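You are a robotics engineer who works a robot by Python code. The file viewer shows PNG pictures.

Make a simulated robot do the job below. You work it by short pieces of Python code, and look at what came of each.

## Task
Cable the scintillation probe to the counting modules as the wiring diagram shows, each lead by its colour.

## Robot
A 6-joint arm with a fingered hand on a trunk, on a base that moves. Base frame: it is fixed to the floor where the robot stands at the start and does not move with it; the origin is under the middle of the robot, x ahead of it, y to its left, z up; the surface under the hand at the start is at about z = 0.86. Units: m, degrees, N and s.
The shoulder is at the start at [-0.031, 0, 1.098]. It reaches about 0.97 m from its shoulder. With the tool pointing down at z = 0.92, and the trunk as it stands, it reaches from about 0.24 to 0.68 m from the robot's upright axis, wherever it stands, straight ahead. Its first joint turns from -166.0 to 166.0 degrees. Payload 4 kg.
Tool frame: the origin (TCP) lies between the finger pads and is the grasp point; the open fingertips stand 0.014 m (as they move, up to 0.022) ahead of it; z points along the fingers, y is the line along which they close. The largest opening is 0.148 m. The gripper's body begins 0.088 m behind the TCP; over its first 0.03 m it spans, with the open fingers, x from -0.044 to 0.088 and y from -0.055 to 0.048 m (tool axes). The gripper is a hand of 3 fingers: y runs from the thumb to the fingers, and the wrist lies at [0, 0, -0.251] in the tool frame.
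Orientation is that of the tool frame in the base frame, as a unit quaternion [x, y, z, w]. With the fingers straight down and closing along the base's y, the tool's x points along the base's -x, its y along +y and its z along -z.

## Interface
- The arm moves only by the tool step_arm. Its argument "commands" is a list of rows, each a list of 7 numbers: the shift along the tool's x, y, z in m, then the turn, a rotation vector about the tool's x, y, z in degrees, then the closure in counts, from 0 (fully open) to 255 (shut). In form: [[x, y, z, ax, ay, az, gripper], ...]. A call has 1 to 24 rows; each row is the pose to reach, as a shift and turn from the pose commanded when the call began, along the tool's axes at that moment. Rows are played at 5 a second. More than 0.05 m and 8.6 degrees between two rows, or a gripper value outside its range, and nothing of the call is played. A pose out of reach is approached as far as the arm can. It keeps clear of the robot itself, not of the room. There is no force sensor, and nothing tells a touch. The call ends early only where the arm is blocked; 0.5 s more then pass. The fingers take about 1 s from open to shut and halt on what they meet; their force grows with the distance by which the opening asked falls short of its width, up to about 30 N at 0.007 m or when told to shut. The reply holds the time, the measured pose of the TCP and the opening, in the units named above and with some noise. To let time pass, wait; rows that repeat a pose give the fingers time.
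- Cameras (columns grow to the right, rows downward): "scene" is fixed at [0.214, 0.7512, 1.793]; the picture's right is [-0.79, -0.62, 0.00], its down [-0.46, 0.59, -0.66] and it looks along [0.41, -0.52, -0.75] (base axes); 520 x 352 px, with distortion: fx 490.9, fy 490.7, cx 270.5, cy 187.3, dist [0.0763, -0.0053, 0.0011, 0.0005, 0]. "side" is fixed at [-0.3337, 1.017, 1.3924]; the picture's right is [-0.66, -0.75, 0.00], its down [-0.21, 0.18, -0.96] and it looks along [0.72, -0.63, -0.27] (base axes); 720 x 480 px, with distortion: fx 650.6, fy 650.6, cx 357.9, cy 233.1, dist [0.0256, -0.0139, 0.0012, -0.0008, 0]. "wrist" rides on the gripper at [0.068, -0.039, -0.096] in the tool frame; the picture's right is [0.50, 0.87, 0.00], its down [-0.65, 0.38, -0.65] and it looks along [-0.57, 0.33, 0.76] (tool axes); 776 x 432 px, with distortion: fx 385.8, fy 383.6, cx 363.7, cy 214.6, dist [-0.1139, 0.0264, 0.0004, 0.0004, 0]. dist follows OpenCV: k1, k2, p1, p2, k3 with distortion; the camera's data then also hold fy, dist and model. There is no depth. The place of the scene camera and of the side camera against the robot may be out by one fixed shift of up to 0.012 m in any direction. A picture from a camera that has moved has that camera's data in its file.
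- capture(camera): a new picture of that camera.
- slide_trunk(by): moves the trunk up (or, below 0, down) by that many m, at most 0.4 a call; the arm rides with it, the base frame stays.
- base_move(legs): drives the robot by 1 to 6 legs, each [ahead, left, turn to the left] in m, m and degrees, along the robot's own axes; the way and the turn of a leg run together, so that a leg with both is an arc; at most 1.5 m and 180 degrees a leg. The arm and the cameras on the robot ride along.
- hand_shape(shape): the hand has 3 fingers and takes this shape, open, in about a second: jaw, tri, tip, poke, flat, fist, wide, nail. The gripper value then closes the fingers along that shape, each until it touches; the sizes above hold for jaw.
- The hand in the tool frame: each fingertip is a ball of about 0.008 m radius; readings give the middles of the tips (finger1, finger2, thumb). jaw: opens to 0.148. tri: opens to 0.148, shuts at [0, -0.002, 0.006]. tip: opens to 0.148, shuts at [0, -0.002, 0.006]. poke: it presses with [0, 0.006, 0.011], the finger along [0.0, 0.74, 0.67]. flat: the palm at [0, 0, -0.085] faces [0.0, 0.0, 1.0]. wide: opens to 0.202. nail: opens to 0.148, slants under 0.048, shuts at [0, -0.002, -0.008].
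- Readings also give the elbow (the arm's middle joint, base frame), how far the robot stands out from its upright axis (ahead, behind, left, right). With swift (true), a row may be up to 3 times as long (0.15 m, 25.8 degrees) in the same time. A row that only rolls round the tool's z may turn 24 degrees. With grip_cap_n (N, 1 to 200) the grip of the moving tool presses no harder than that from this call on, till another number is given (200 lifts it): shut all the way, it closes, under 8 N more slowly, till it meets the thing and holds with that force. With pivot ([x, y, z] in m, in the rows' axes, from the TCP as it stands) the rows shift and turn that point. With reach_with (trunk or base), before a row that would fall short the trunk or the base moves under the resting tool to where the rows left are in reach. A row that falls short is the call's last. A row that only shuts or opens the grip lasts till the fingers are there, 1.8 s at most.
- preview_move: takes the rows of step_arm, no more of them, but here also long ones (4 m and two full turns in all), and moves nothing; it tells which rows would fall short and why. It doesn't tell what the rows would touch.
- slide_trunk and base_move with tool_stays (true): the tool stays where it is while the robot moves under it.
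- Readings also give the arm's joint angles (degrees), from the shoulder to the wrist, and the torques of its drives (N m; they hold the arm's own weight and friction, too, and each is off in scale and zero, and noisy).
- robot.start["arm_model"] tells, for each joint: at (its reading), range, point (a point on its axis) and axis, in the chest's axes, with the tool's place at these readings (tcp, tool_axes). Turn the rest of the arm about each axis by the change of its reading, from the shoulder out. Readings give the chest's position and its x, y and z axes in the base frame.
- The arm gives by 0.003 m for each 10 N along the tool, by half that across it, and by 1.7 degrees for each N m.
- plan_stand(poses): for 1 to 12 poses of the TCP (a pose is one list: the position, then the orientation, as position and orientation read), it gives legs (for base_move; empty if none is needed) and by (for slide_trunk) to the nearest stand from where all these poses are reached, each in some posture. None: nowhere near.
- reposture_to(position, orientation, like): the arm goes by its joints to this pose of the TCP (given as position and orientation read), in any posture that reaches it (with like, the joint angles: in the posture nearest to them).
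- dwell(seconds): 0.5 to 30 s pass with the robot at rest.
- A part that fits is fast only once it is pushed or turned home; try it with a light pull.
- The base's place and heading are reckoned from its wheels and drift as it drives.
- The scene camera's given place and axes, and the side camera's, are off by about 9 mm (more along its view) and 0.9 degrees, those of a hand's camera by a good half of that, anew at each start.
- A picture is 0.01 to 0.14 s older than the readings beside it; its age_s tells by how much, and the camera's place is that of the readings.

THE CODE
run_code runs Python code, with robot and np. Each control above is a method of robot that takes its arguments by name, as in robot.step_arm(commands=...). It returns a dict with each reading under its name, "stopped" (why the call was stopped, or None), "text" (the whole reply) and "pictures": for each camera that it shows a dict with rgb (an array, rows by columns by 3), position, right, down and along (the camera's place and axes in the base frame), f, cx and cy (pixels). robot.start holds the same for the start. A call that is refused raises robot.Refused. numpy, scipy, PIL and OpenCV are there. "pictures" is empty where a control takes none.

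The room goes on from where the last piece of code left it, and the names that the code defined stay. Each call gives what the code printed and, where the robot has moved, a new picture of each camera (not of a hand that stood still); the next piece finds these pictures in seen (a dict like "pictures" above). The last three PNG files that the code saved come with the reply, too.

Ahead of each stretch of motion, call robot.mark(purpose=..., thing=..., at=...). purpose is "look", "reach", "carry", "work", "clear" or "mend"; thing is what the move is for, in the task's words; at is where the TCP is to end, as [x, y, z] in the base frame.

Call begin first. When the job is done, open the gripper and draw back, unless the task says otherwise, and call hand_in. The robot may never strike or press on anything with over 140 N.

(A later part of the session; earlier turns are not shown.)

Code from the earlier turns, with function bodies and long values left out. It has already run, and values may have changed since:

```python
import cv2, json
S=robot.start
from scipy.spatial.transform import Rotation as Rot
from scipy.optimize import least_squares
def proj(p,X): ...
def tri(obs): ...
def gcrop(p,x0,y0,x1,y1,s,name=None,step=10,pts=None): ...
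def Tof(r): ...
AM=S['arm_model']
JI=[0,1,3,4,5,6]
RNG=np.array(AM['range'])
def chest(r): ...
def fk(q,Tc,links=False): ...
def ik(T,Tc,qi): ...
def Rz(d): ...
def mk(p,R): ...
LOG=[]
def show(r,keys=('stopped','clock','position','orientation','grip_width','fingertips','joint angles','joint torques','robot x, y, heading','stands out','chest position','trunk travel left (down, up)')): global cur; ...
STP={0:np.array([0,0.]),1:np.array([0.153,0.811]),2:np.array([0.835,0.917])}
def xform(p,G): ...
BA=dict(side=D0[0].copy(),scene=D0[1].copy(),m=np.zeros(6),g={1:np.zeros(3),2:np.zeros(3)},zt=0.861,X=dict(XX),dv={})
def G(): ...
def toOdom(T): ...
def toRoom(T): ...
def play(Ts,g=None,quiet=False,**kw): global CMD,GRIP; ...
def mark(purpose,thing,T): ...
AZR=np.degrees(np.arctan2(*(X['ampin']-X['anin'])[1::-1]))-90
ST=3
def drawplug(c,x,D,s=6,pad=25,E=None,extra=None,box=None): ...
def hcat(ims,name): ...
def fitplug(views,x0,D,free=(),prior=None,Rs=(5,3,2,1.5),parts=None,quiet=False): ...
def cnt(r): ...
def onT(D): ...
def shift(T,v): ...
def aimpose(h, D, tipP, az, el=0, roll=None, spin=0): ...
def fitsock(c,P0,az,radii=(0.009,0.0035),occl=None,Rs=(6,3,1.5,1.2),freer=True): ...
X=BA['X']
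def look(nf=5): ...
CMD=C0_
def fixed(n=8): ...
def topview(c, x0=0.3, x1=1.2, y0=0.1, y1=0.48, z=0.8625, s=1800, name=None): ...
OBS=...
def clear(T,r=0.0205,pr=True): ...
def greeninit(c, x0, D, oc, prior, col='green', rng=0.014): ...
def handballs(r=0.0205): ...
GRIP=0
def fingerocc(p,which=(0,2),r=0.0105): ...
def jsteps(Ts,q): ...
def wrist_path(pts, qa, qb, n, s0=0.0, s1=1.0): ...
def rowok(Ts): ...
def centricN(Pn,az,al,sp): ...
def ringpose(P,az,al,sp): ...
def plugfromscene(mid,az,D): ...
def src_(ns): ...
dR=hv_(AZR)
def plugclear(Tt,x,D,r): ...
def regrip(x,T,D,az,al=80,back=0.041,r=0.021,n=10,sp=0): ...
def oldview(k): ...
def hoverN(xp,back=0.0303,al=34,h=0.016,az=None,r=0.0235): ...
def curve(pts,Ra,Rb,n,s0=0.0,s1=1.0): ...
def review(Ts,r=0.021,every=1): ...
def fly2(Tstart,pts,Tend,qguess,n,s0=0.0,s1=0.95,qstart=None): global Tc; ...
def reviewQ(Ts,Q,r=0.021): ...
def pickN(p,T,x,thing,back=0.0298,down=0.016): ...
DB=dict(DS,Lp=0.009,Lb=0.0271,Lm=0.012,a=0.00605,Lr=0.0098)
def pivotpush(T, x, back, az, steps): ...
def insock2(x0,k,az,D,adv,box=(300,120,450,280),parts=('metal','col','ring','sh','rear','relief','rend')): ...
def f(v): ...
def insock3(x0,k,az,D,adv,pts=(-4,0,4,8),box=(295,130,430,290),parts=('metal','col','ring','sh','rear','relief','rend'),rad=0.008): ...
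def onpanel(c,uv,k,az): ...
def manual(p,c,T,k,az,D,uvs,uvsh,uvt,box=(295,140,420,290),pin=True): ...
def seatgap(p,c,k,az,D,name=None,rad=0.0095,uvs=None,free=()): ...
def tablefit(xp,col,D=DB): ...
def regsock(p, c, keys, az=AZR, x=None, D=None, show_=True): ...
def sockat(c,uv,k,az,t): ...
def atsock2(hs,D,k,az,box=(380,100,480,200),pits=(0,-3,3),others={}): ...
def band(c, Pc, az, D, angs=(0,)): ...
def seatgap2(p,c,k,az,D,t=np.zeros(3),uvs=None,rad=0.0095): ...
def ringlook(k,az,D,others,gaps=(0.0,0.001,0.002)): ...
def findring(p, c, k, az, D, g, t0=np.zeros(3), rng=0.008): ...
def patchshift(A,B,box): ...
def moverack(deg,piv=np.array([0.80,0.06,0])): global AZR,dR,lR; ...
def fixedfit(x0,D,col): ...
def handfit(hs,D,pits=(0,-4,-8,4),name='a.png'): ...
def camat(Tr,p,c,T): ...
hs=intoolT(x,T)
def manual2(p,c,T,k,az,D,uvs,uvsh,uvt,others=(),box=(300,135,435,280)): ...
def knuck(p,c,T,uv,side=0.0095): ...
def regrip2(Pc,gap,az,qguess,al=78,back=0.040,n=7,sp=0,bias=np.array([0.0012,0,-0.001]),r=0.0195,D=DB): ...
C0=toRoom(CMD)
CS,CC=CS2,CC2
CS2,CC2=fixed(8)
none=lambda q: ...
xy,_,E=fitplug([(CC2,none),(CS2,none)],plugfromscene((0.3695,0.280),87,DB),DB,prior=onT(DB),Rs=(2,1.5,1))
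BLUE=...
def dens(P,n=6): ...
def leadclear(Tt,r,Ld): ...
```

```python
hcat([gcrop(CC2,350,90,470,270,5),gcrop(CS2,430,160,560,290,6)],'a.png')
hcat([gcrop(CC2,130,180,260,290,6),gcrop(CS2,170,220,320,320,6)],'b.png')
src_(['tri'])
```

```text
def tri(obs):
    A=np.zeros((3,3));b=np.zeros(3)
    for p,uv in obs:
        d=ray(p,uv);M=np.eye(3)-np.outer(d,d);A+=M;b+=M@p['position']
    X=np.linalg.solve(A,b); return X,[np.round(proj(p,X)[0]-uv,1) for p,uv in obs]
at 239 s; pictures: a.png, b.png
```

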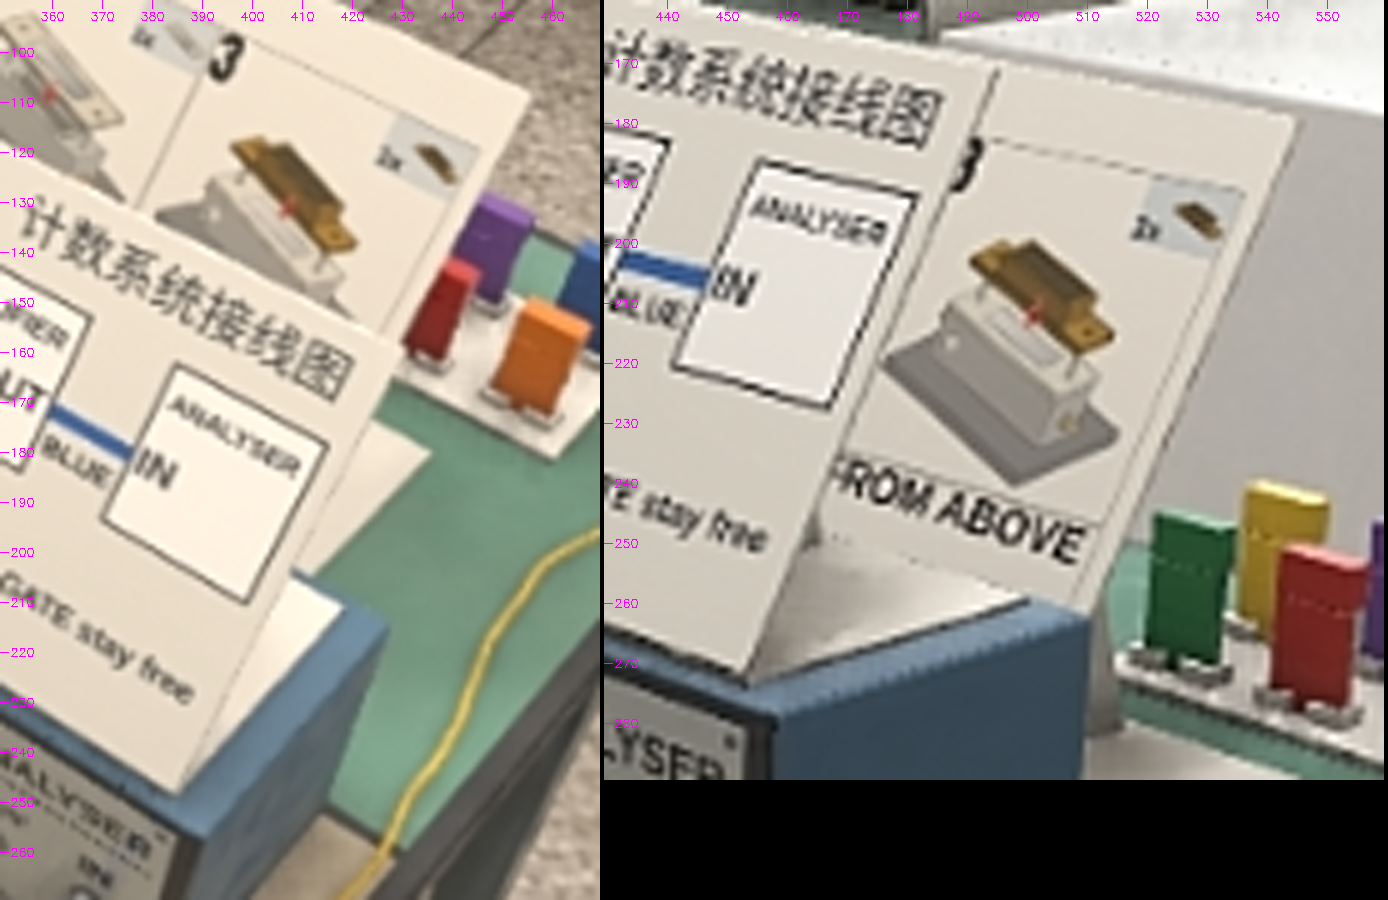

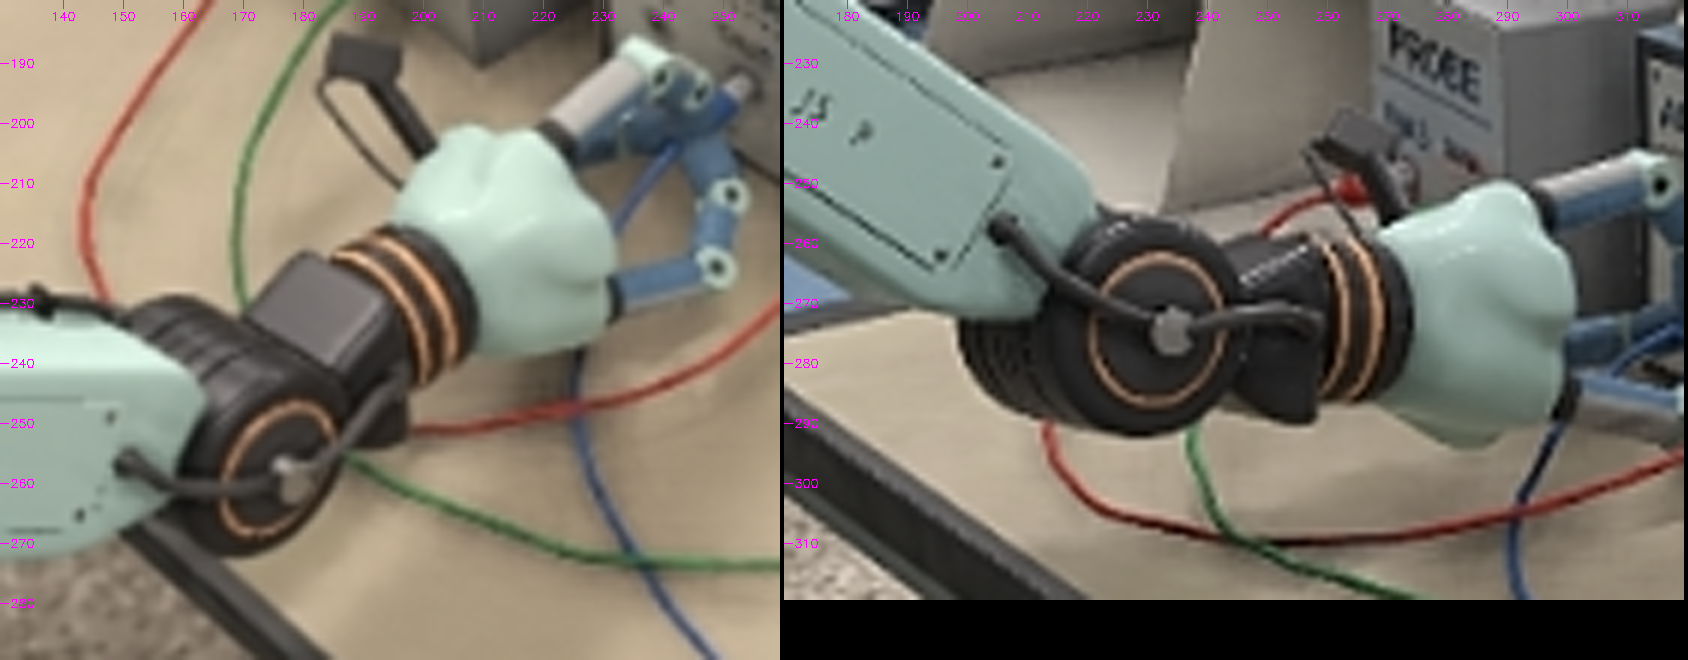

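```python
names=[k for k,v in globals().items() if callable(v) and not k.startswith('_') and getattr(v,'__module__',None) in (None,'__main__',__name__)]
from PIL import Image
for cam in ('scene','side'):
    r_=robot.capture(camera=cam);im=r_['pictures'][cam]['rgb'];Image.fromarray(im).resize((im.shape[1]*2,im.shape[0]*2),Image.LANCZOS).save(cam+'_now.png')
print(OBS);print(X);print(cur['chest position'],cur['joint angles'],RNG,JI)
```

```text
{'probe': ((0.877, 0.175), -8.9, (0, -0.118, 0.86), (0.118, 0, 0.9975)), 'rack': ((0.3825, 0.1615), -2.75, (0, -0.15, 0.86), (0.457, 0, 0.997)), 'card': ((0.3825, 0.1615), -2.75, (0.02, -0.15, 0.997), (0.44, -0.005, 1.05)), 'table': ((0.34, 0.454), -3.4, (0, -0.86, 0.825), (1.2, 0, 0.86)), 'redfar': ((0.9621, 0.1628), -8.9, (-0.008, 0, 0.906), (0.008, 0.045, 0.922)), 'tube': ((0.877, 0.175), -8.9, (0.022, -0.096, 0.9975), (0.096, -0.022, 1.1)), 'greenfar': ((0.9087, 0.1713), -8.9, (-0.0065, 0, 0.907), (0.0065, 0.045, 0.921)), 'rednear': ((np.float64(0.6658514713681938), np.float64(0.1500371196006899)), -2.75, (-0.0075, 0, 0.906), (0.0075, 0.045, 0.922)), 'bluenear': ((np.float64(0.4217754015771701), np.float64(0.16119234809818578)), -2.75, (-0.0065, 0, 0.907), (0.0065, 0.045, 0.921)), 'greennear': ((np.float64(0.5559253439518229), np.float64(0.1550753868949945)), -2.75, (-0.0065, 0, 0.907), (0.0065, 0.045, 0.921))}
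{'bias': array([0.9621, 0.1628, 0.9138]), 'sig': array([0.9087, 0.1713, 0.9139]), 'ampin': array([0.7998, 0.1439, 0.9139]), 'ampout': array([0.7507, 0.1462, 0.9139]), 'hv': array([0.6659, 0.15  , 0.9139]), 'test': array([0.5921, 0.1534, 0.9139]), 'prein': array([0.5559, 0.1551, 0.9139]), 'preout': array([0.5204, 0.1567, 0.9139]), 'gate': array([0.4716, 0.1589, 0.9139]), 'anin': array([0.4218, 0.1612, 0.9139]), 'rackBR': array([0.384 , 0.1669, 0.8615]), 'rackTR': array([0.3842, 0.1674, 0.9982]), 'rackBL': array([0.8395, 0.1395, 0.8598]), 'rackTL': array([0.839, 0.139, 0.996]), 'probeBR': array([0.8768, 0.1748, 0.8603]), 'btip': array([0.513 , 0.2575, 0.8654]), 'bmid': array([0.535 , 0.2581, 0.8664]), 'rtip': array([0.5017, 0.301 , 0.8677]), 'rmid': array([0.5456, 0.2993, 0.8677]), 'gtip': array([0.4854, 0.3894, 0.8667]), 'gmid': array([0.507 , 0.3897, 0.8668]), 'ytip': array([0.3693, 0.3023, 0.8666]), 'ymid': array([0.368 , 0.2814, 0.8679]), 'r2tip': array([1.1648, 0.2292, 0.8674]), 'r2mid': array([1.1269, 0.2327, 0.8691]), 'b2mid': array([1.1133, 0.2781, 0.8666]), 'g2mid': array([1.0925, 0.356 , 0.867 ]), 'y2mid': array([ 0.3389, -0.3037,  0.8671]), 'tabc': array([ 0.2962, -0.4135,  0.8609]), 'matc': array([ 0.3104, -0.4074,  0.8601]), 'plc': array([ 0.3805, -0.3553,  0.865 ]), 'cardc': array([ 0.4376, -0.2254,  0.8614]), 'matfar': array([1.0988, 0.3961, 0.8595]), 'cross': array([0.9235, 0.276 , 0.8626]), 'rackTRb': array([0.3749, 0.0227, 0.998 ]), 'cardTL': array([0.8121, 0.0386, 1.1794]), 'cardTR': array([0.3975, 0.0603, 1.1761]), 'cardBR': array([0.403 , 0.1601, 1.0052]), 'probeBL': array([0.9934, 0.1568, 0.8604]), 'probeTR': array([0.8778, 0.1749, 0.9972]), 'card2': array([1.0438, 0.1984, 0.8606]), 'b2tip': array([1.1309, 0.2806, 0.8703]), 'g2tip': array([1.1121, 0.3544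, 0.8667]), 'foot': array([1.1276, 0.1827, 0.8611])}
[0.8351, 0.9035, 0.8662] [7.2, 14.8, 0.0, 103.4, -11.8, -30.7, 70.7] [[-164.  164.]
 [ -84.  118.]
 [   0.    0.]
 [   2.  147.]
 [-164.  164.]
 [-115.  115.]
 [-172.  172.]] [0, 1, 3, 4, 5, 6]
at 239 s; pictures: scene_now.png, side_now.png
```

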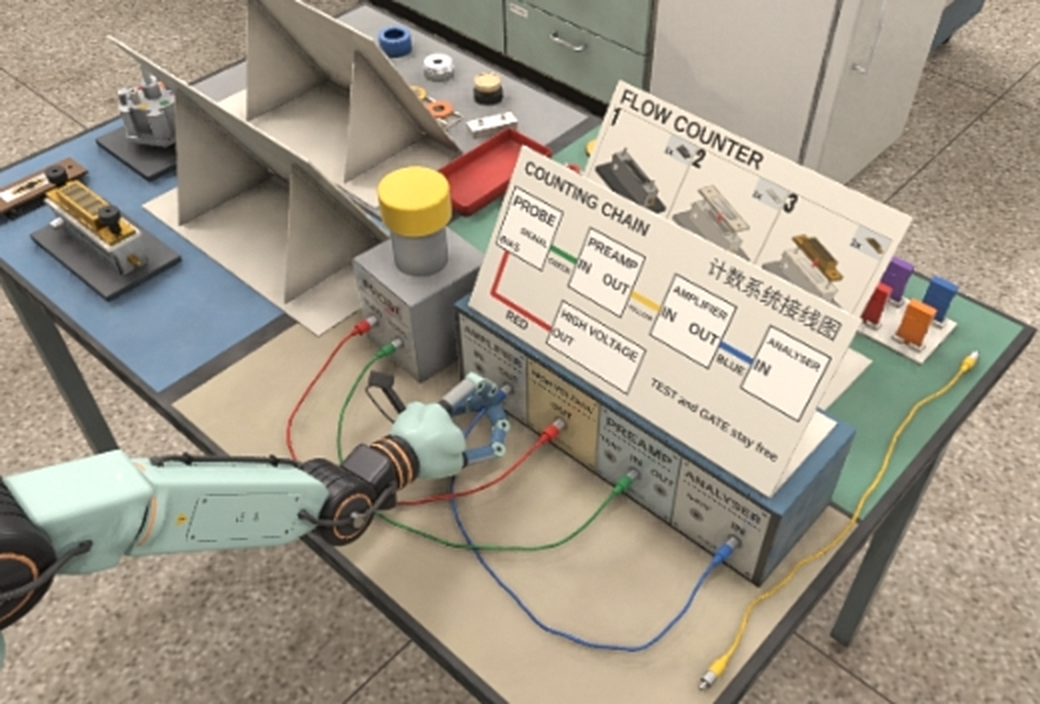

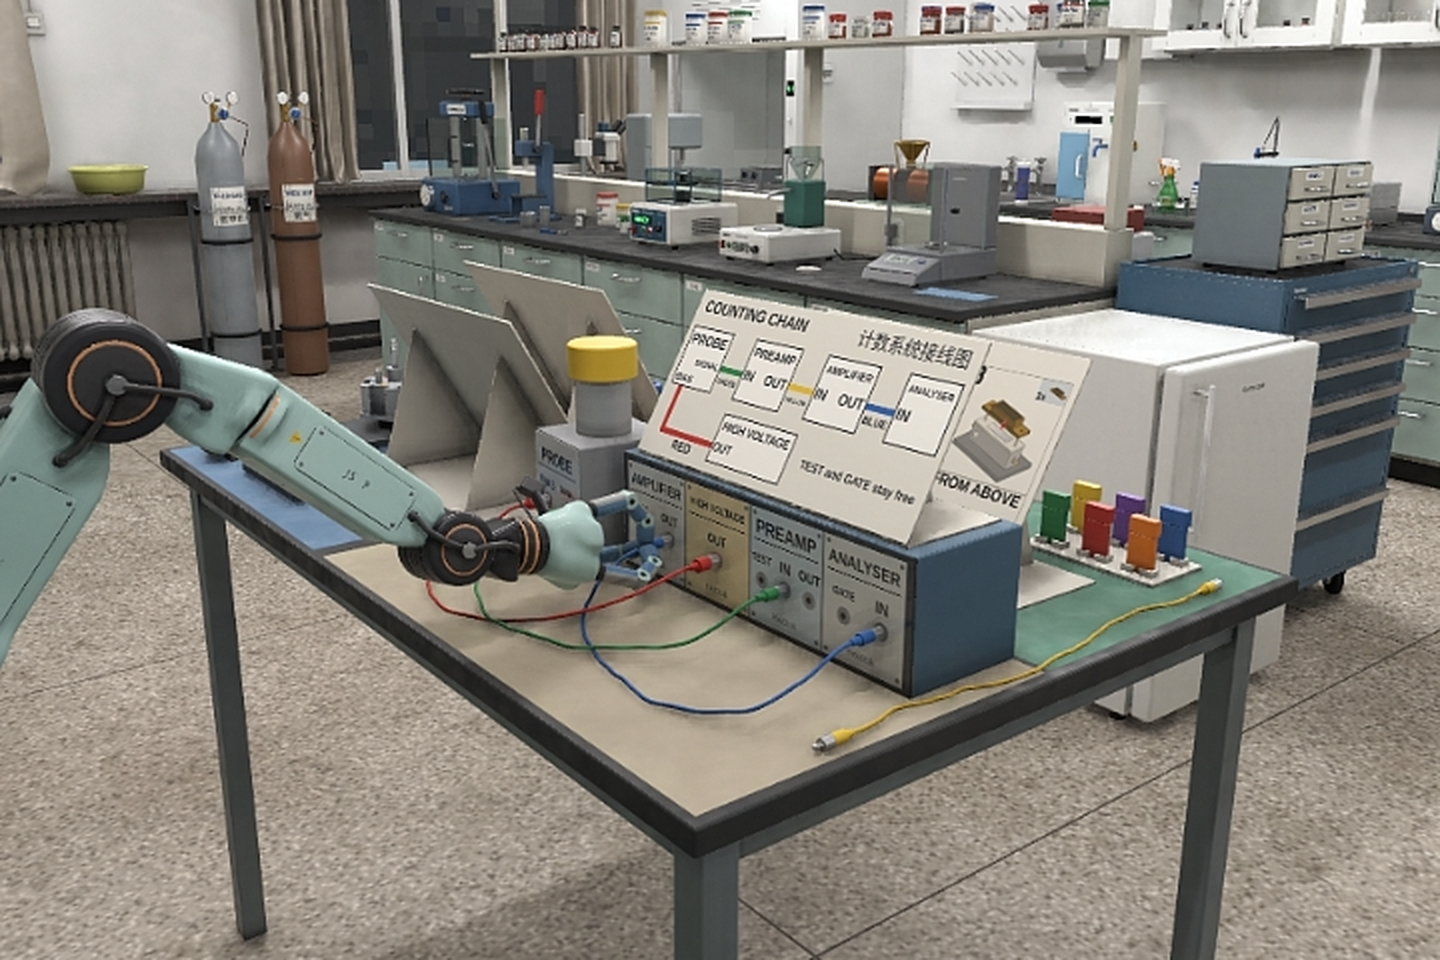

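```python
print(cur.get('stands out'),cur.get('robot x, y, heading'),cur.get('trunk travel left (down, up)'),xy,DB)
print(toRoom(mk([0.833,0.857,0],Rz(-94.6))))
def chestAt(x,y,h,cz):
    off=np.interp(cz,[0.8675,0.937,1.103,1.17],[0.043,0.058,0.061,0.055]);pt=np.interp(cz,[0.8675,0.937,1.103,1.17],[14.1,12.9,8.9,7])
    return mk([x,y,0],Rz(h))@mk([-off,0,cz],Rot.from_euler('y',pt,degrees=True).as_matrix())
bx,by,bh=cur['robot x, y, heading'];print(np.round(chestAt(bx,by,bh,0.8662),3),np.round(chest(cur),3))
def keyposes():
    K={}
    K['near']=(shift(hoverN(xy,az=79,al=27),[0,0,-0.019]),[0,50,0,40,0,105,-110])
    K['nearH']=(shift(hoverN(xy,az=79,al=27),[0,0.01,0.02]),[0,50,0,40,0,105,-110])
    K['amp43']=(aimpose(hs,DB,X['ampin']+dR*0.004,AZR,el=4),[40,30,0,70,60,40,40])
    K['amp78']=(ringpose(X['ampin']-dR*0.02,AZR,78,0),[40,30,0,70,110,40,-10])
    for a in (-120,-150,180): K['far%d'%a]=(shift(hoverN(np.array([0.385,0.37,0.8655,a,0]),al=34),[0,0,-0.019]),[10,0,0,110,40,50,110])
    K['pre43']=(aimpose(hs,DB,X['preout']+dR*0.004,AZR,el=4),[10,10,0,100,30,10,40])
    K['pre78']=(ringpose(X['preout']-dR*0.02,AZR,78,0),[10,10,0,110,-20,-30,80])
    return K
K=keyposes()
for sx,sy,cz in ((0.45,0.79,0.8675),(0.45,0.79,0.95),(0.45,0.79,1.05),(0.38,0.79,0.95),(0.52,0.79,0.95)):
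    Tc_=chestAt(sx,sy,-94.6,cz);print('stand',sx,sy,cz)
    for k,(T_,qg) in K.items():
        q,e=ik(T_,Tc_,qg);print('  ',k,np.round(q[JI]),round(e,1),'LIM' if ((q<RNG[:,0]-1e-6)|(q>RNG[:,1]+1e-6)).any() else '')
```

```text
[0.727, 0.31, 0.354, 0.26] [0.833, 0.857, -94.6] [-0.013, 0.304] [ 0.3693  0.2936  0.866  87.9309  0.0506] {'a': 0.00605, 'Lm': 0.012, 'Lb': 0.0271, 'rp': 0.0026, 'Lp': 0.009, 'Lr': 0.0098, 'r1': 0.0043, 'r2': 0.0029}
[[-0.0286  0.9996  0.      0.8356]
 [-0.9996 -0.0286  0.      0.8909]
 [ 0.      0.      1.      0.    ]
 [ 0.      0.      0.      1.    ]]
[[-0.078  0.997 -0.02   0.836]
 [-0.967 -0.08  -0.243  0.9  ]
 [-0.244  0.     0.97   0.866]
 [ 0.     0.     0.     1.   ]] [[-0.08   0.997 -0.02   0.835]
 [-0.967 -0.083 -0.24   0.904]
 [-0.241 -0.     0.97   0.866]
 [ 0.     0.     0.     1.   ]]
stand 0.45 0.79 0.8675
   near [   5.   33.   50.    2.  110. -119.] 0.0 
   nearH [   5.   31.   47.    2.  115. -119.] 0.0 
   amp43 [-48.  26.  68. 129. -55. -51.] 0.0 
   amp78 [ -49.   25.   93.  244.   55. -173.] 0.0 LIM
   far-120 [ -9. -21. 131. -40.  32. 123.] 0.0 
   far-150 [-19. -11. 121. -47.  56. 160.] 0.0 
   far180 [-19.   0. 107. -39.  74. 180.] 0.0 LIM
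   pre43 [-18.   2. 100. -37.  28. 106.] 0.0 
   pre78 [-18.   4. 123.  25. -42.  40.] 0.0 
stand 0.45 0.79 0.95
   near [   5.   39.   54.    2.  101. -119.] 0.0 
   nearH [   5.   36.   54.    2.  105. -119.] 0.0 
   amp43 [-45.  32.  73. 125. -46. -43.] 0.0 
   amp78 [ -46.   35.   93.  238.   56. -162.] 0.0 LIM
   far-120 [ -7.  -9. 136. -63.  21. 149.] 0.0 
   far-150 [-17.  -0. 125. -55.  45. 172.] 0.0 LIM
   far180 [-17.  10. 110. -42.  64. 187.] 0.0 LIM
   pre43 [-17.  11. 104. -54.  18. 123.] 0.0 
   pre78 [-16.  17. 123.  19. -52.  48.] 0.0 
stand 0.45 0.79 1.05
   near [   4.   48.   59.    2.   90. -119.] 0.0 
   nearH [   5.   43.   61.    2.   92. -119.] 0.0 
   amp43 [-43.  40.  77. 115. -38. -30.] 0.0 
   amp78 [ -45.   48.   91.  232.   60. -152.] 0.0 LIM
   far-120 [ -7.   9. 140.  63. -21.  26.] 0.0 
   far-150 [-15.  15. 129. -72.  36. 194.] 0.0 LIM
   far180 [-16.  23. 113. -48.  53. 197.] 0.0 LIM
   pre43 [-16.  22. 109.  79. -14.  -8.] 0.0 
   pre78 [-15.  34. 121.  15. -64.  53.] 0.0 
stand 0.38 0.79 0.95
   near [  -2.   38.   57.    3.  100. -112.] 0.0 
   nearH [  -2.   34.   57.    3.  103. -112.] 0.0 
   amp43 [-50.  41.  57. 127. -54. -46.] 0.0 
   amp78 [ -51.   42.   80.  245.   57. -171.] 0.0 LIM
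   far-120 [-21.  -7. 135. -65.  31. 160.] 0.0 
   far-150 [-27.   3. 122. -53.  53. 179.] 0.0 LIM
   far180 [-26.  13. 106. -40.  69. 193.] 0.0 LIM
   pre43 [-25.  13. 101. -59.  26. 133.] 0.0 
   pre78 [-26.  20. 119.  30. -53.  40.] 0.0 
stand 0.52 0.79 0.95
   near [  11.   43.   47.    0.  105. -125.] 0.0 
   nearH [  11.   40.   47.    0.  108. -125.] 0.0 
   amp43 [-39.  25.  84. 123. -39. -43.] 0.0 
   amp78 [ -40.   29.  103.  230.   55. -155.] 0.0 LIM
   far-120 [  7.  -8. 135. -51.  12. 126.] 0.0 
   far-150 [ -5.  -1. 127. -55.  37. 164.] 0.0 
   far180 [ -8.   8. 112. -43.  58. 180.] 0.0 LIM
   pre43 [ -7.   9. 106. -36.  12. 102.] 0.0 
   pre78 [ -6.  16. 124.   6. -51.  56.] 0.0
at 239 s; pictures: none, as the robot has not moved
```

```python
C0=toRoom(CMD);d=dR
rel_=[shift(C0,-d*0.006),shift(C0,-d*0.010),shift(C0,-d*0.018+[0,0,0.005]),shift(C0,-d*0.038+[0,0,0.028])]
Tc=chest(cur);qa,_=ik(toOdom(rel_[-1]),Tc,cur['joint angles']);qb=qa.copy();qb[4:]=[-8,15,40]
P0=rel_[-1][:3,3]
T2,Q=wrist_path([P0,P0+[0.003,0.06,0.055],[0.765,0.39,1.02]],qa,qb,9,0,1)
Ts=[toOdom(t) for t in rel_]+T2
reviewQ(T2,Q);rowok(Ts)
p,c,T=look(1)
Tafter=shift(toRoom(T2[-1]),[0.48-0.8356,0.80-0.8909,0.06]);ca=camat(Tafter,p,c,T)
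print(Tafter[:3,3]);
for k in ('anin','gate','preout','prein','test','hv','rackBR','rackTR','ymid'): print(k,np.round(proj(ca,X[k])[0]),round(np.linalg.norm(X[k]-ca['position']),3))
clear(shift(Tafter,[0,0,-0.06]))
```

```text
[0.751 0.21  0.953] [  8.   7. 108. -14. -27.  71.] az -93 al 77  {}
[0.752 0.229 0.974] [  7.   2. 110. -13. -21.  67.] az -95 al 75  {}
[0.753 0.25  0.991] [  7.  -2. 111. -12. -16.  63.] az -96 al 73  {}
[0.755 0.272 1.   ] [  7.  -6. 112. -11. -10.  59.] az -97 al 70  {}
[0.756 0.295 1.007] [  6. -10. 113. -11.  -4.  54.] az -98 al 67  {}
[0.758 0.321 1.013] [  6. -14. 115. -10.   1.  50.] az -99 al 64  {}
[0.761 0.348 1.018] [  6. -18. 116.  -9.   7.  46.] az -99 al 61  {}
[0.764 0.377 1.02 ] [  6. -22. 118.  -8.  12.  42.] az -100 al 58  {}
[0.765 0.39  1.02 ] [  5. -23. 118.  -8.  15.  40.] az -100 al 56  {}
max turn 4.7 max step 0.030 rows 13
[0.4094 0.2991 1.08  ]
anin [271. -19.] 0.308
gate [ 255. -103.] 0.3
preout [ 233. -213.] 0.3
prein [ 204. -343.] 0.305
test [ 120. -692.] 0.315
hv [ -3789. -16923.] 0.345
rackBR [232.  26.] 0.355
rackTR [373.  56.] 0.266
ymid [127. 121.] 0.308
{}
at 239 s; pictures: none, as the robot has not moved
```

```python
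for qw in ([-6,25,0],[-5,35,-24],[-4,45,-45],[-2,55,-60]):
    qb=qa.copy();qb[4:]=qw
    T2,Q=wrist_path([P0,P0+[0.003,0.06,0.05],[0.765,0.39,0.99]],qa,qb,14,0,1)
    Tafter=shift(toRoom(T2[-1]),[0.48-0.8356,0.80-0.8909,0.06]);ca=camat(Tafter,p,c,T);z=Tafter[:3,2]
    print(qw,np.round(Q[-1][JI]),'al',np.degrees(np.arccos(-z[2])).round(),'cam',ca['position'].round(3),np.round(ca['along'],2))
    print('   ',{k:tuple(np.round(proj(ca,X[k])[0]).astype(int).tolist()) for k in ('anin','gate','preout','test','rackBR','rackTR','ymid')});clear(shift(Tafter,[0,0,-0.06]));rowok([toOdom(t) for t in rel_]+T2)
```

```text
[-6, 25, 0] [  5. -20. 114.  -6.  25.   0.] al 47.0 cam [0.492 0.39  1.077] [-0.66 -0.72 -0.21]
    {'anin': (392, -14), 'gate': (441, -84), 'preout': (501, -170), 'test': (661, -431), 'rackBR': (318, -14), 'rackTR': (429, 118), 'ymid': (166, -11)}
{}
max turn 5.8 max step 0.030 rows 18
[-5, 35, -24] [  5. -17. 108.  -5.  35. -24.] al 40.0 cam [0.47  0.407 1.075] [-0.49 -0.85 -0.2 ]
    {'anin': (425, 30), 'gate': (492, -8), 'preout': (565, -50), 'test': (696, -126), 'rackBR': (357, 1), 'rackTR': (414, 158), 'ymid': (225, -68)}
{}
max turn 7.7 max step 0.030 rows 18
[-4, 45, -45] [  5. -14. 102.  -4.  45. -45.] al 33.0 cam [0.445 0.415 1.085] [-0.29 -0.92 -0.27]
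    {'anin': (427, 82), 'gate': (495, 70), 'preout': (564, 58), 'test': (669, 41), 'rackBR': (372, 35), 'rackTR': (385, 192), 'ymid': (287, -78)}
{}
max turn 9.4 max step 0.030 rows 18
[-2, 55, -60] [  6. -10.  95.  -2.  55. -60.] al 26.0 cam [0.425 0.414 1.099] [-0.13 -0.91 -0.39]
    {'anin': (410, 124), 'gate': (474, 124), 'preout': (536, 126), 'test': (625, 129), 'rackBR': (365, 71), 'rackTR': (355, 218), 'ymid': (317, -55)}
{}
max turn 10.6 max step 0.030 rows 18
at 239 s; pictures: none, as the robot has not moved
```

```python
qb=qa.copy();qb[4:]=[-3,52,-55]
T2,Q=wrist_path([P0,P0+[0.003,0.06,0.04],[0.765,0.39,0.985]],qa,qb,18,0.03,1)
Ts=[toOdom(t) for t in rel_]+T2
reviewQ(T2,Q);rowok(Ts)
print([round(leadclear(toRoom(t),0.0215,np.array([[0.749,0.19,0.913],[0.745,0.24,0.905],[0.73,0.29,0.88]]))*1e3) for t in Ts])
```

```text
[0.751 0.207 0.946] [  8.   8. 109. -14. -29.  73.] az -93 al 78  {}
[0.751 0.216 0.955] [  8.   5. 109. -13. -25.  65.] az -94 al 76  {}
[0.752 0.226 0.964] [  7.   3. 109. -13. -20.  58.] az -95 al 73  {}
[0.752 0.235 0.972] [  7.   1. 109. -12. -15.  50.] az -96 al 71  {}
[0.753 0.245 0.978] [  6.  -1. 108. -11. -10.  42.] az -97 al 68  {}
[0.754 0.256 0.981] [  6.  -3. 108. -11.  -5.  34.] az -97 al 66  {}
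[0.754 0.266 0.983] [  6.  -4. 108. -10.   0.  27.] az -98 al 63  {}
[0.755 0.277 0.983] [  5.  -6. 107.  -9.   5.  19.] az -99 al 60  {}
[0.756 0.288 0.983] [  5.  -7. 106.  -9.  10.  11.] az -100 al 56  {}
[0.757 0.299 0.984] [  5.  -8. 106.  -8.  15.   3.] az -100 al 53  {}
[0.757 0.311 0.984] [  5.  -9. 105.  -7.  20.  -5.] az -101 al 50  {}
[0.758 0.322 0.984] [  5.  -9. 104.  -7.  25. -12.] az -101 al 47  {}
[0.76  0.334 0.985] [  5. -10. 103.  -6.  30. -20.] az -102 al 44  {}
[0.761 0.346 0.985] [  5. -10. 101.  -5.  35. -28.] az -102 al 40  {}
[0.762 0.359 0.985] [  5. -10. 100.  -5.  40. -36.] az -103 al 37  {}
[0.763 0.371 0.985] [  5. -11.  99.  -4.  45. -44.] az -103 al 33  {}
[0.764 0.384 0.985] [  5. -11.  98.  -3.  50. -51.] az -104 al 30  {}
[0.765 0.39  0.985] [  5. -11.  97.  -3.  52. -55.] az -104 al 28  {}
max turn 8.0 max step 0.030 rows 22
[1, 2, 6, 17, 21, 32, 39, 45, 51, 59, 65, 71, 78, 86, 93, 101, 109, 117, 126, 133, 139, 141]
at 239 s; pictures: none, as the robot has not moved
```

```python
mark('clear','blue lead plug in AMPLIFIER OUT',toRoom(Ts[-1]))
gs=[GRIP,cnt(0.018),cnt(0.0215)]+[cnt(0.0215)]*2+[cnt(0.0235)]*(len(Ts)-5)
r=play(Ts,gs)
print(r['stands out'])
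p,c,T=look(8);pre=(p,c,T);Image.fromarray(c['rgb']).save('a.png')
CS3,CC3=fixed(6)
```

```text
stopped None
clock 243.5
grip_width 0.0305
fingertips [[0.0216, 0.0127, -0.0079], [-0.0199, 0.0117, -0.0079], [0.0004, -0.0232, -0.0075]]
joint angles [5.6, -11.2, 0.0, 97.8, -2.3, 51.5, -55.5]
joint torques [-1.05, -11.85, 1.04, -6.75, 0.12, -0.36, -0.07]
chest position [0.8354, 0.8985, 0.8665]
TCP room [0.7642 0.3887 0.9843] err mm(room axes) [-0.7877 -1.3125 -0.7   ] deg [-0.1462  0.0617  0.237 ]
[0.552, 0.309, 0.354, 0.26]
at 244 s; pictures: scene, wrist, side, a.png
```

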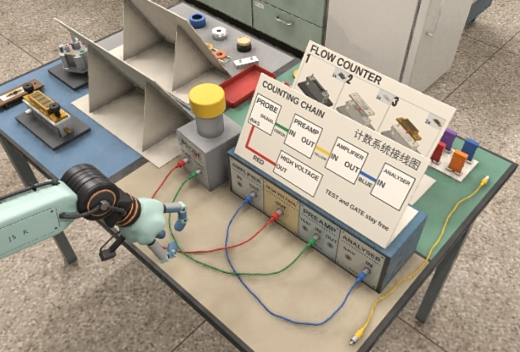

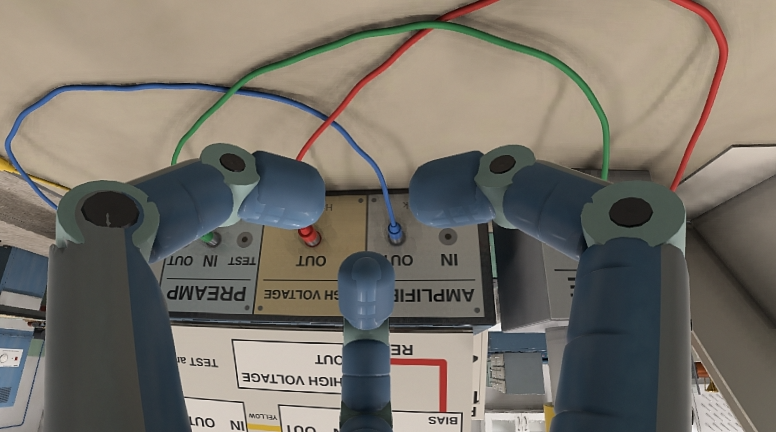

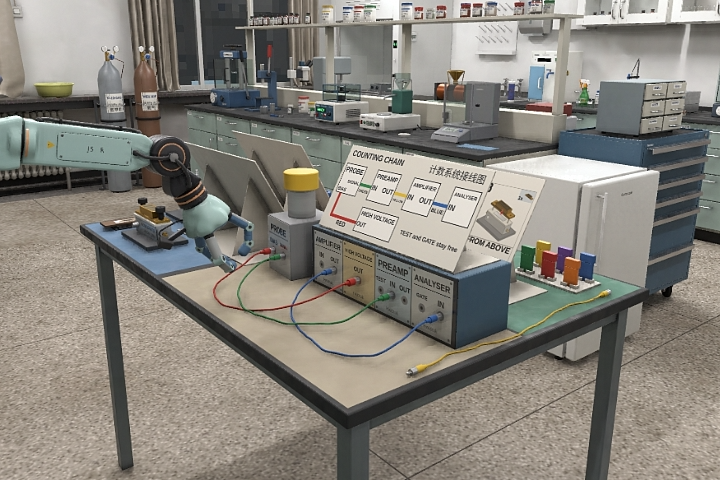

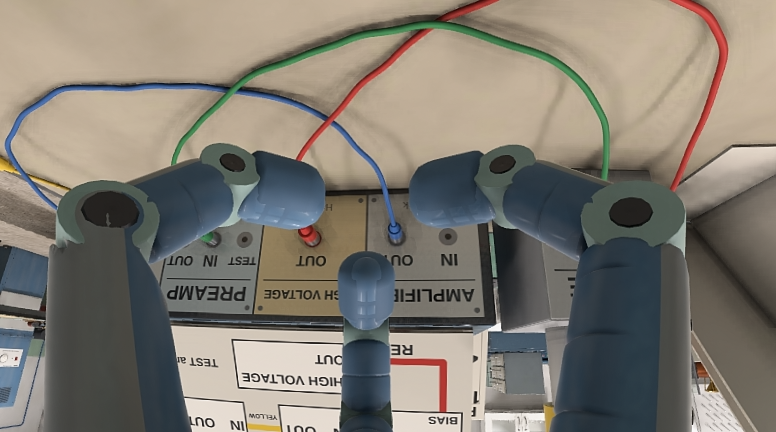

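```python
Tafter=shift(toRoom(CMD),[0.48-0.8356,0.80-0.8909,0.06]);mark('reach','yellow lead, near plug',Tafter)
r=robot.slide_trunk(by=0.06);show(r);CMD=Tof(r)
r=robot.base_move(legs=[[0.101,-0.353,0]]);show(r);CMD=Tof(r);print(r['text'][:300])
print(toRoom(CMD)[:3,3])
p,c,T=look(8);Image.fromarray(c['rgb']).resize((1552,864),Image.LANCZOS).save('a.png')
print({k:tuple(np.round(proj(c,X[k])[0]).astype(int).tolist()) for k in ('anin','gate','preout','prein','test','rackBR','rackTR','cardBR','cardTR','ymid')})
```

```text
stopped None
clock 244.8
position [0.7367, 0.3584, 1.0441]
orientation [0.891, 0.384, -0.154, 0.186]
grip_width 0.0305
fingertips [[0.0216, 0.0127, -0.0079], [-0.0199, 0.0117, -0.0079], [0.0004, -0.0232, -0.0075]]
joint angles [5.2, -8.2, 0.0, 95.0, -2.6, 52.2, -55.0]
joint torques [-1.06, -13.63, 1.07, -6.37, 0.03, -0.5, -0.06]
robot x, y, heading [0.833, 0.8569, -94.6]
stands out [0.553, 0.316, 0.354, 0.26]
chest position [0.8367, 0.9129, 0.9259]
trunk travel left (down, up) [-0.073, 0.244]
stopped None
clock 248.5
position [0.381, 0.2865, 1.0448]
orientation [0.892, 0.382, -0.155, 0.186]
grip_width 0.0305
fingertips [[0.0216, 0.0127, -0.0079], [-0.0199, 0.0117, -0.0079], [0.0004, -0.0232, -0.0075]]
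joint angles [5.3, -8.2, 0.0, 95.0, -2.6, 52.2, -55.0]
joint torques [-1.45, -13.27, 1.1, -6.58, -0.05, -0.39, -0.03]
robot x, y, heading [0.4776, 0.7837, -94.9]
stands out [0.553, 0.316, 0.354, 0.26]
chest position [0.4823, 0.8401, 0.925]
trunk travel left (down, up) [-0.072, 0.245]
clock: 248.5
position: [0.381, 0.2865, 1.0448]
orientation: [0.892, 0.382, -0.155, 0.186]
grip_width: 0.0305
shape: nail
fingertips: [[0.0216, 0.0127, -0.0079], [-0.0199, 0.0117, -0.0079], [0.0004, -0.0232, -0.0075]]
joint angles: [5.3, -8.2, 0.0, 95.0, -2.6, 52.2, -55.0]
joint torques: [-1.45, -13.
[0.4136 0.2978 1.0448]
{'anin': (411, 120), 'gate': (477, 117), 'preout': (542, 114), 'prein': (589, 112), 'test': (636, 111), 'rackBR': (364, 69), 'rackTR': (359, 221), 'cardBR': (387, 233), 'cardTR': (396, 468), 'ymid': (300, -51)}
at 248 s; pictures: scene, wrist, side, a.png
```

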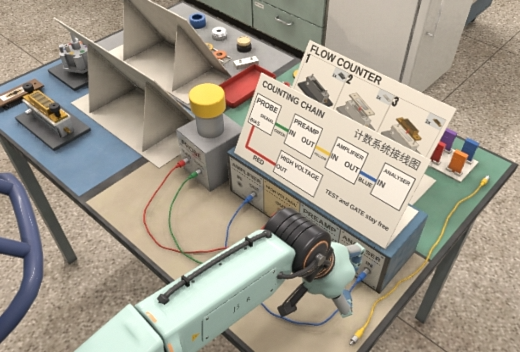

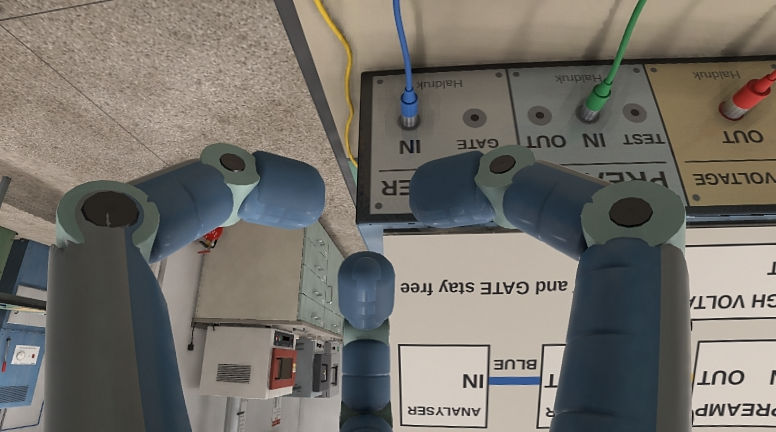

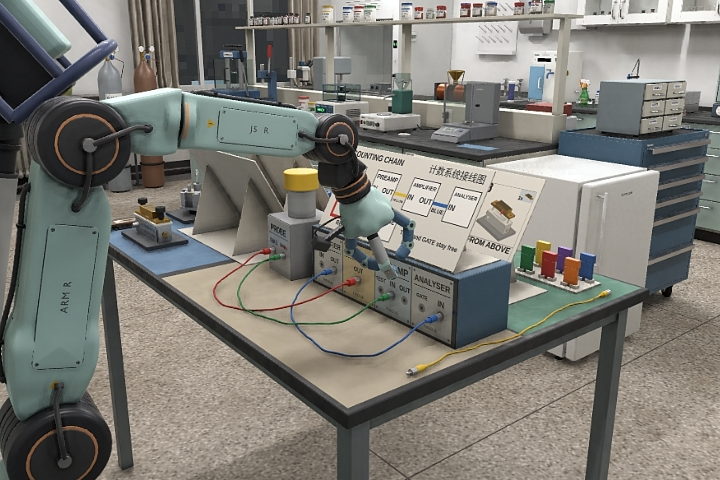

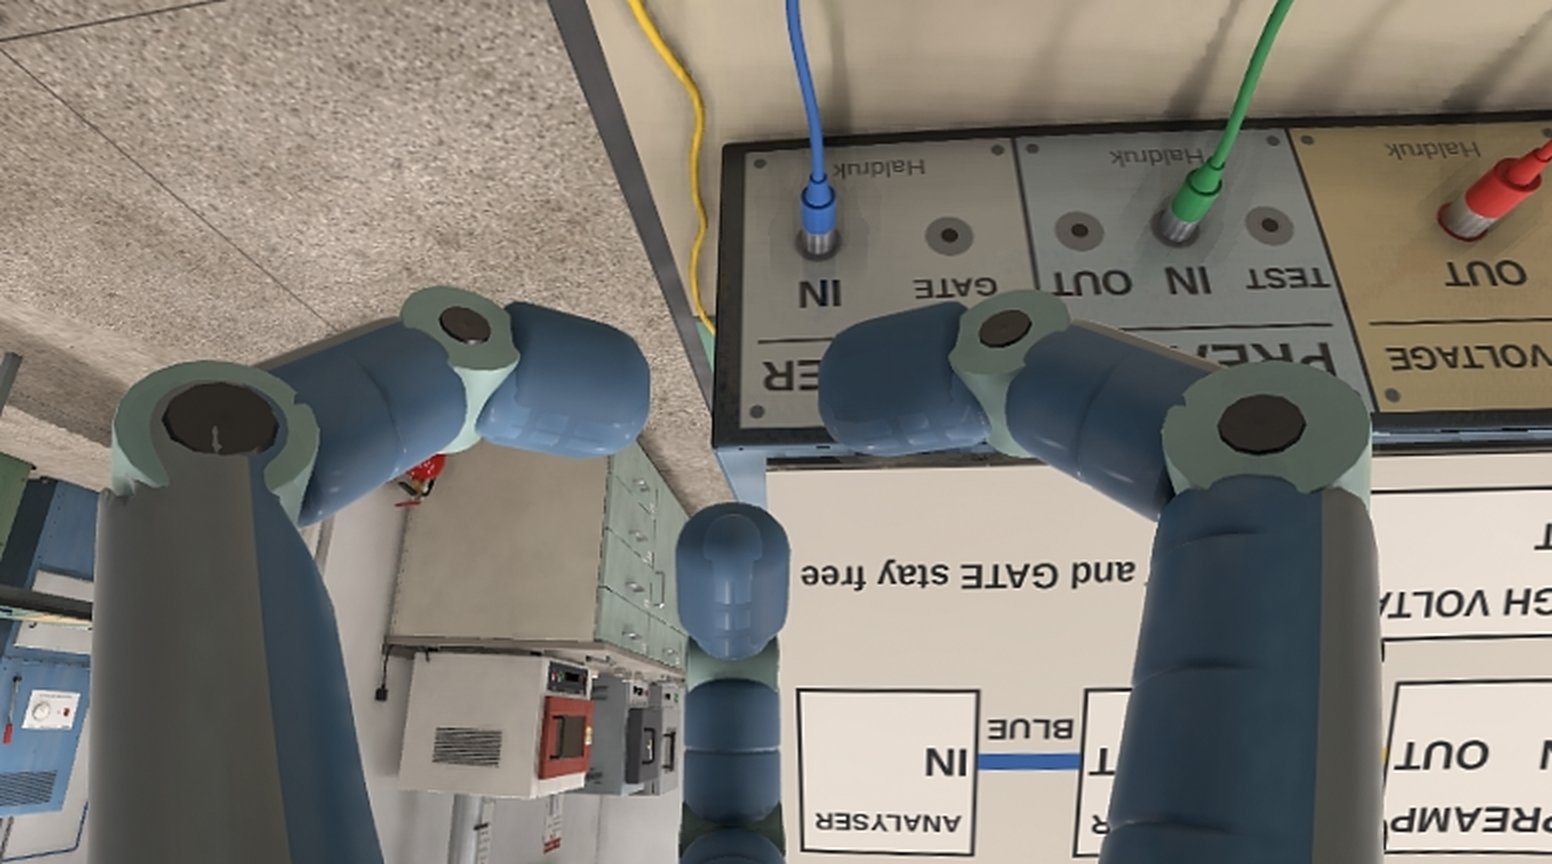

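```python
post=(p,c,T)
def ringuv(p,c,k,uv0):
    oc=fingerocc(p,r=0.0095);P=onpanel(c,np.array(uv0,float),k,AZR)
    for it in range(2): P,uv,xx,m=fitsock(c,P,AZR,radii=(0.009,),occl=oc)
    return uv,xx[2]
obs={k:ringuv(p,c,k,u) for k,u in dict(gate=(474,117),preout=(539,115),test=(634,112)).items()};print(obs)
U={k:v[0] for k,v in obs.items()};U['anin']=np.array([409,120.5]);
def regfit(c,U,sd=(0.01,0.01,0.002,0.01)):
    ctr=np.array([0.48,0.80,0])
    def M(v): R=Rz(np.degrees(v[3]));return mk(ctr-R@ctr+v[:3],R)
    f=lambda v:np.r_[np.ravel(proj(xform(c,M(v)),[X[k] for k in U])-np.array(list(U.values())))/0.4,v/np.array(sd)]
    s=least_squares(f,np.zeros(4),x_scale=1e-3);print('fit mm/deg',s.x[:3]*1000,np.degrees(s.x[3]),'res',np.round(s.fun[:-4]*0.4,2),'sd',np.sqrt(np.diag(np.linalg.inv(s.jac.T@s.jac)))*1000)
    Mv=M(s.x);print('effect at cam',(Mv[:3,:3]@c['position']+Mv[:3,3]-c['position'])*1000);return s.x,Mv
v4,M4=regfit(c,U)
p0,c0,T0=pre
print({k:np.round(proj(c0,X[k])[0],1) for k in ('test','ampin','ampout','hv')})
o0={k:ringuv(p0,c0,k,u) for k,u in dict(test=(244,240),ampin=(448,237)).items()};print(o0)
regfit(c0,{k:v[0] for k,v in o0.items()},sd=(0.01,0.01,0.002,0.0001))
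CS4,CC4=fixed(6)
print(tri([(CC3,(385,248)),(CS3,(453,271))]),tri([(CC3,(428,158)),(CS3,(495,171))]))
print(X['cardBR'],X['cardTR'],proj(c,X['cardBR']),proj(c,X['cardTR']))
```

```text
{'gate': (array([474.2205, 117.6038]), np.float64(0.008969716264202817)), 'preout': (array([539.2031, 115.1037]), np.float64(0.00905296233350384)), 'test': (array([634.2842, 112.4015]), np.float64(0.008944760019192621))}
fit mm/deg [-3.6258 -0.5056 -0.921 ] 0.4815695235989497 res [ 0.12 -0.02  0.16 -0.07 -0.17 -0.17 -0.12  0.24] sd [2.332  0.6988 0.4656 3.65  ]
effect at cam [-0.3791 -0.8516 -0.921 ]
{'test': array([244.2, 238.2]), 'ampin': array([447.4, 234.6]), 'ampout': array([396.5, 235.6]), 'hv': array([312.3, 237.2])}
{'test': (array([244.2555, 239.2774]), np.float64(0.00888218680712799)), 'ampin': (array([447.5258, 236.1247]), np.float64(0.008833166558215387))}
fit mm/deg [-0.0284  0.5811 -1.1848] 5.037436554650694e-05 res [ 0.03  0.19 -0.03 -0.22] sd [0.3642 1.0072 0.4127 0.1   ]
effect at cam [-0.0282  0.5814 -1.1848]
(array([0.3998, 0.1547, 1.006 ]), [array([-0.2,  0. ]), array([ 0.2, -0.1])]) (array([0.4013, 0.0492, 1.1747]), [array([ 0.8, -0.3]), array([-0.7,  0.3])])
[0.403  0.1601 1.0052] [0.3975 0.0603 1.1761] [[387.4622 232.8702]] [[395.6826 467.6125]]
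at 248 s; pictures: none, as the robot has not moved
```

```python
M4z=M4.copy();M4z[2,3]=0;G4=M4z@G();STP[4]=np.zeros(2);BA['g'][4]=np.array([G4[0,3],G4[1,3],np.arctan2(G4[1,0],G4[0,0])]);ST=4;print(np.abs(G()-G4).max())
Tn=toRoom(Tof(cur));Tc=chest(cur);qn=np.array(cur['joint angles']);_,Lk=fk(qn,Tc,True);Lr=Lk@G()[:3,:3].T+G()[:3,3];print(Lr)
def ov(C,box,s,balls):
    im=np.array(Image.fromarray(C['rgb']).crop(box).resize(((box[2]-box[0])*s,(box[3]-box[1])*s),Image.LANCZOS))
    for P,rad,col in balls:
        uv=(proj(C,P)[0]-box[:2]+0.5)*s;dd=(P-C['position'])@C['along'];cv2.circle(im,tuple(int(v) for v in uv),int(rad*C['f']/dd*s),col,1);cv2.circle(im,tuple(int(v) for v in uv),2,col,-1)
    return im
balls=[(Tn[:3,3]-Tn[:3,2]*s_,r_,(255,0,0)) for s_,r_ in ((0.11,0.048),(0.16,0.035),(0.2,0.035),(0.251,0.04))]
hcat([ov(CS4,(280,100,430,290),5,balls),ov(CC4,(240,190,390,350),6,balls)],'a.png')
```

```text
1.1102230246251565e-16
[[0.4823 0.8644 0.7551]
 [0.4813 0.8263 0.9182]
 [0.4811 0.7559 1.2879]
 [0.4681 0.6412 1.3063]
 [0.4404 0.4113 1.2658]
 [0.4328 0.3793 1.2041]]
at 248 s; pictures: a.png
```

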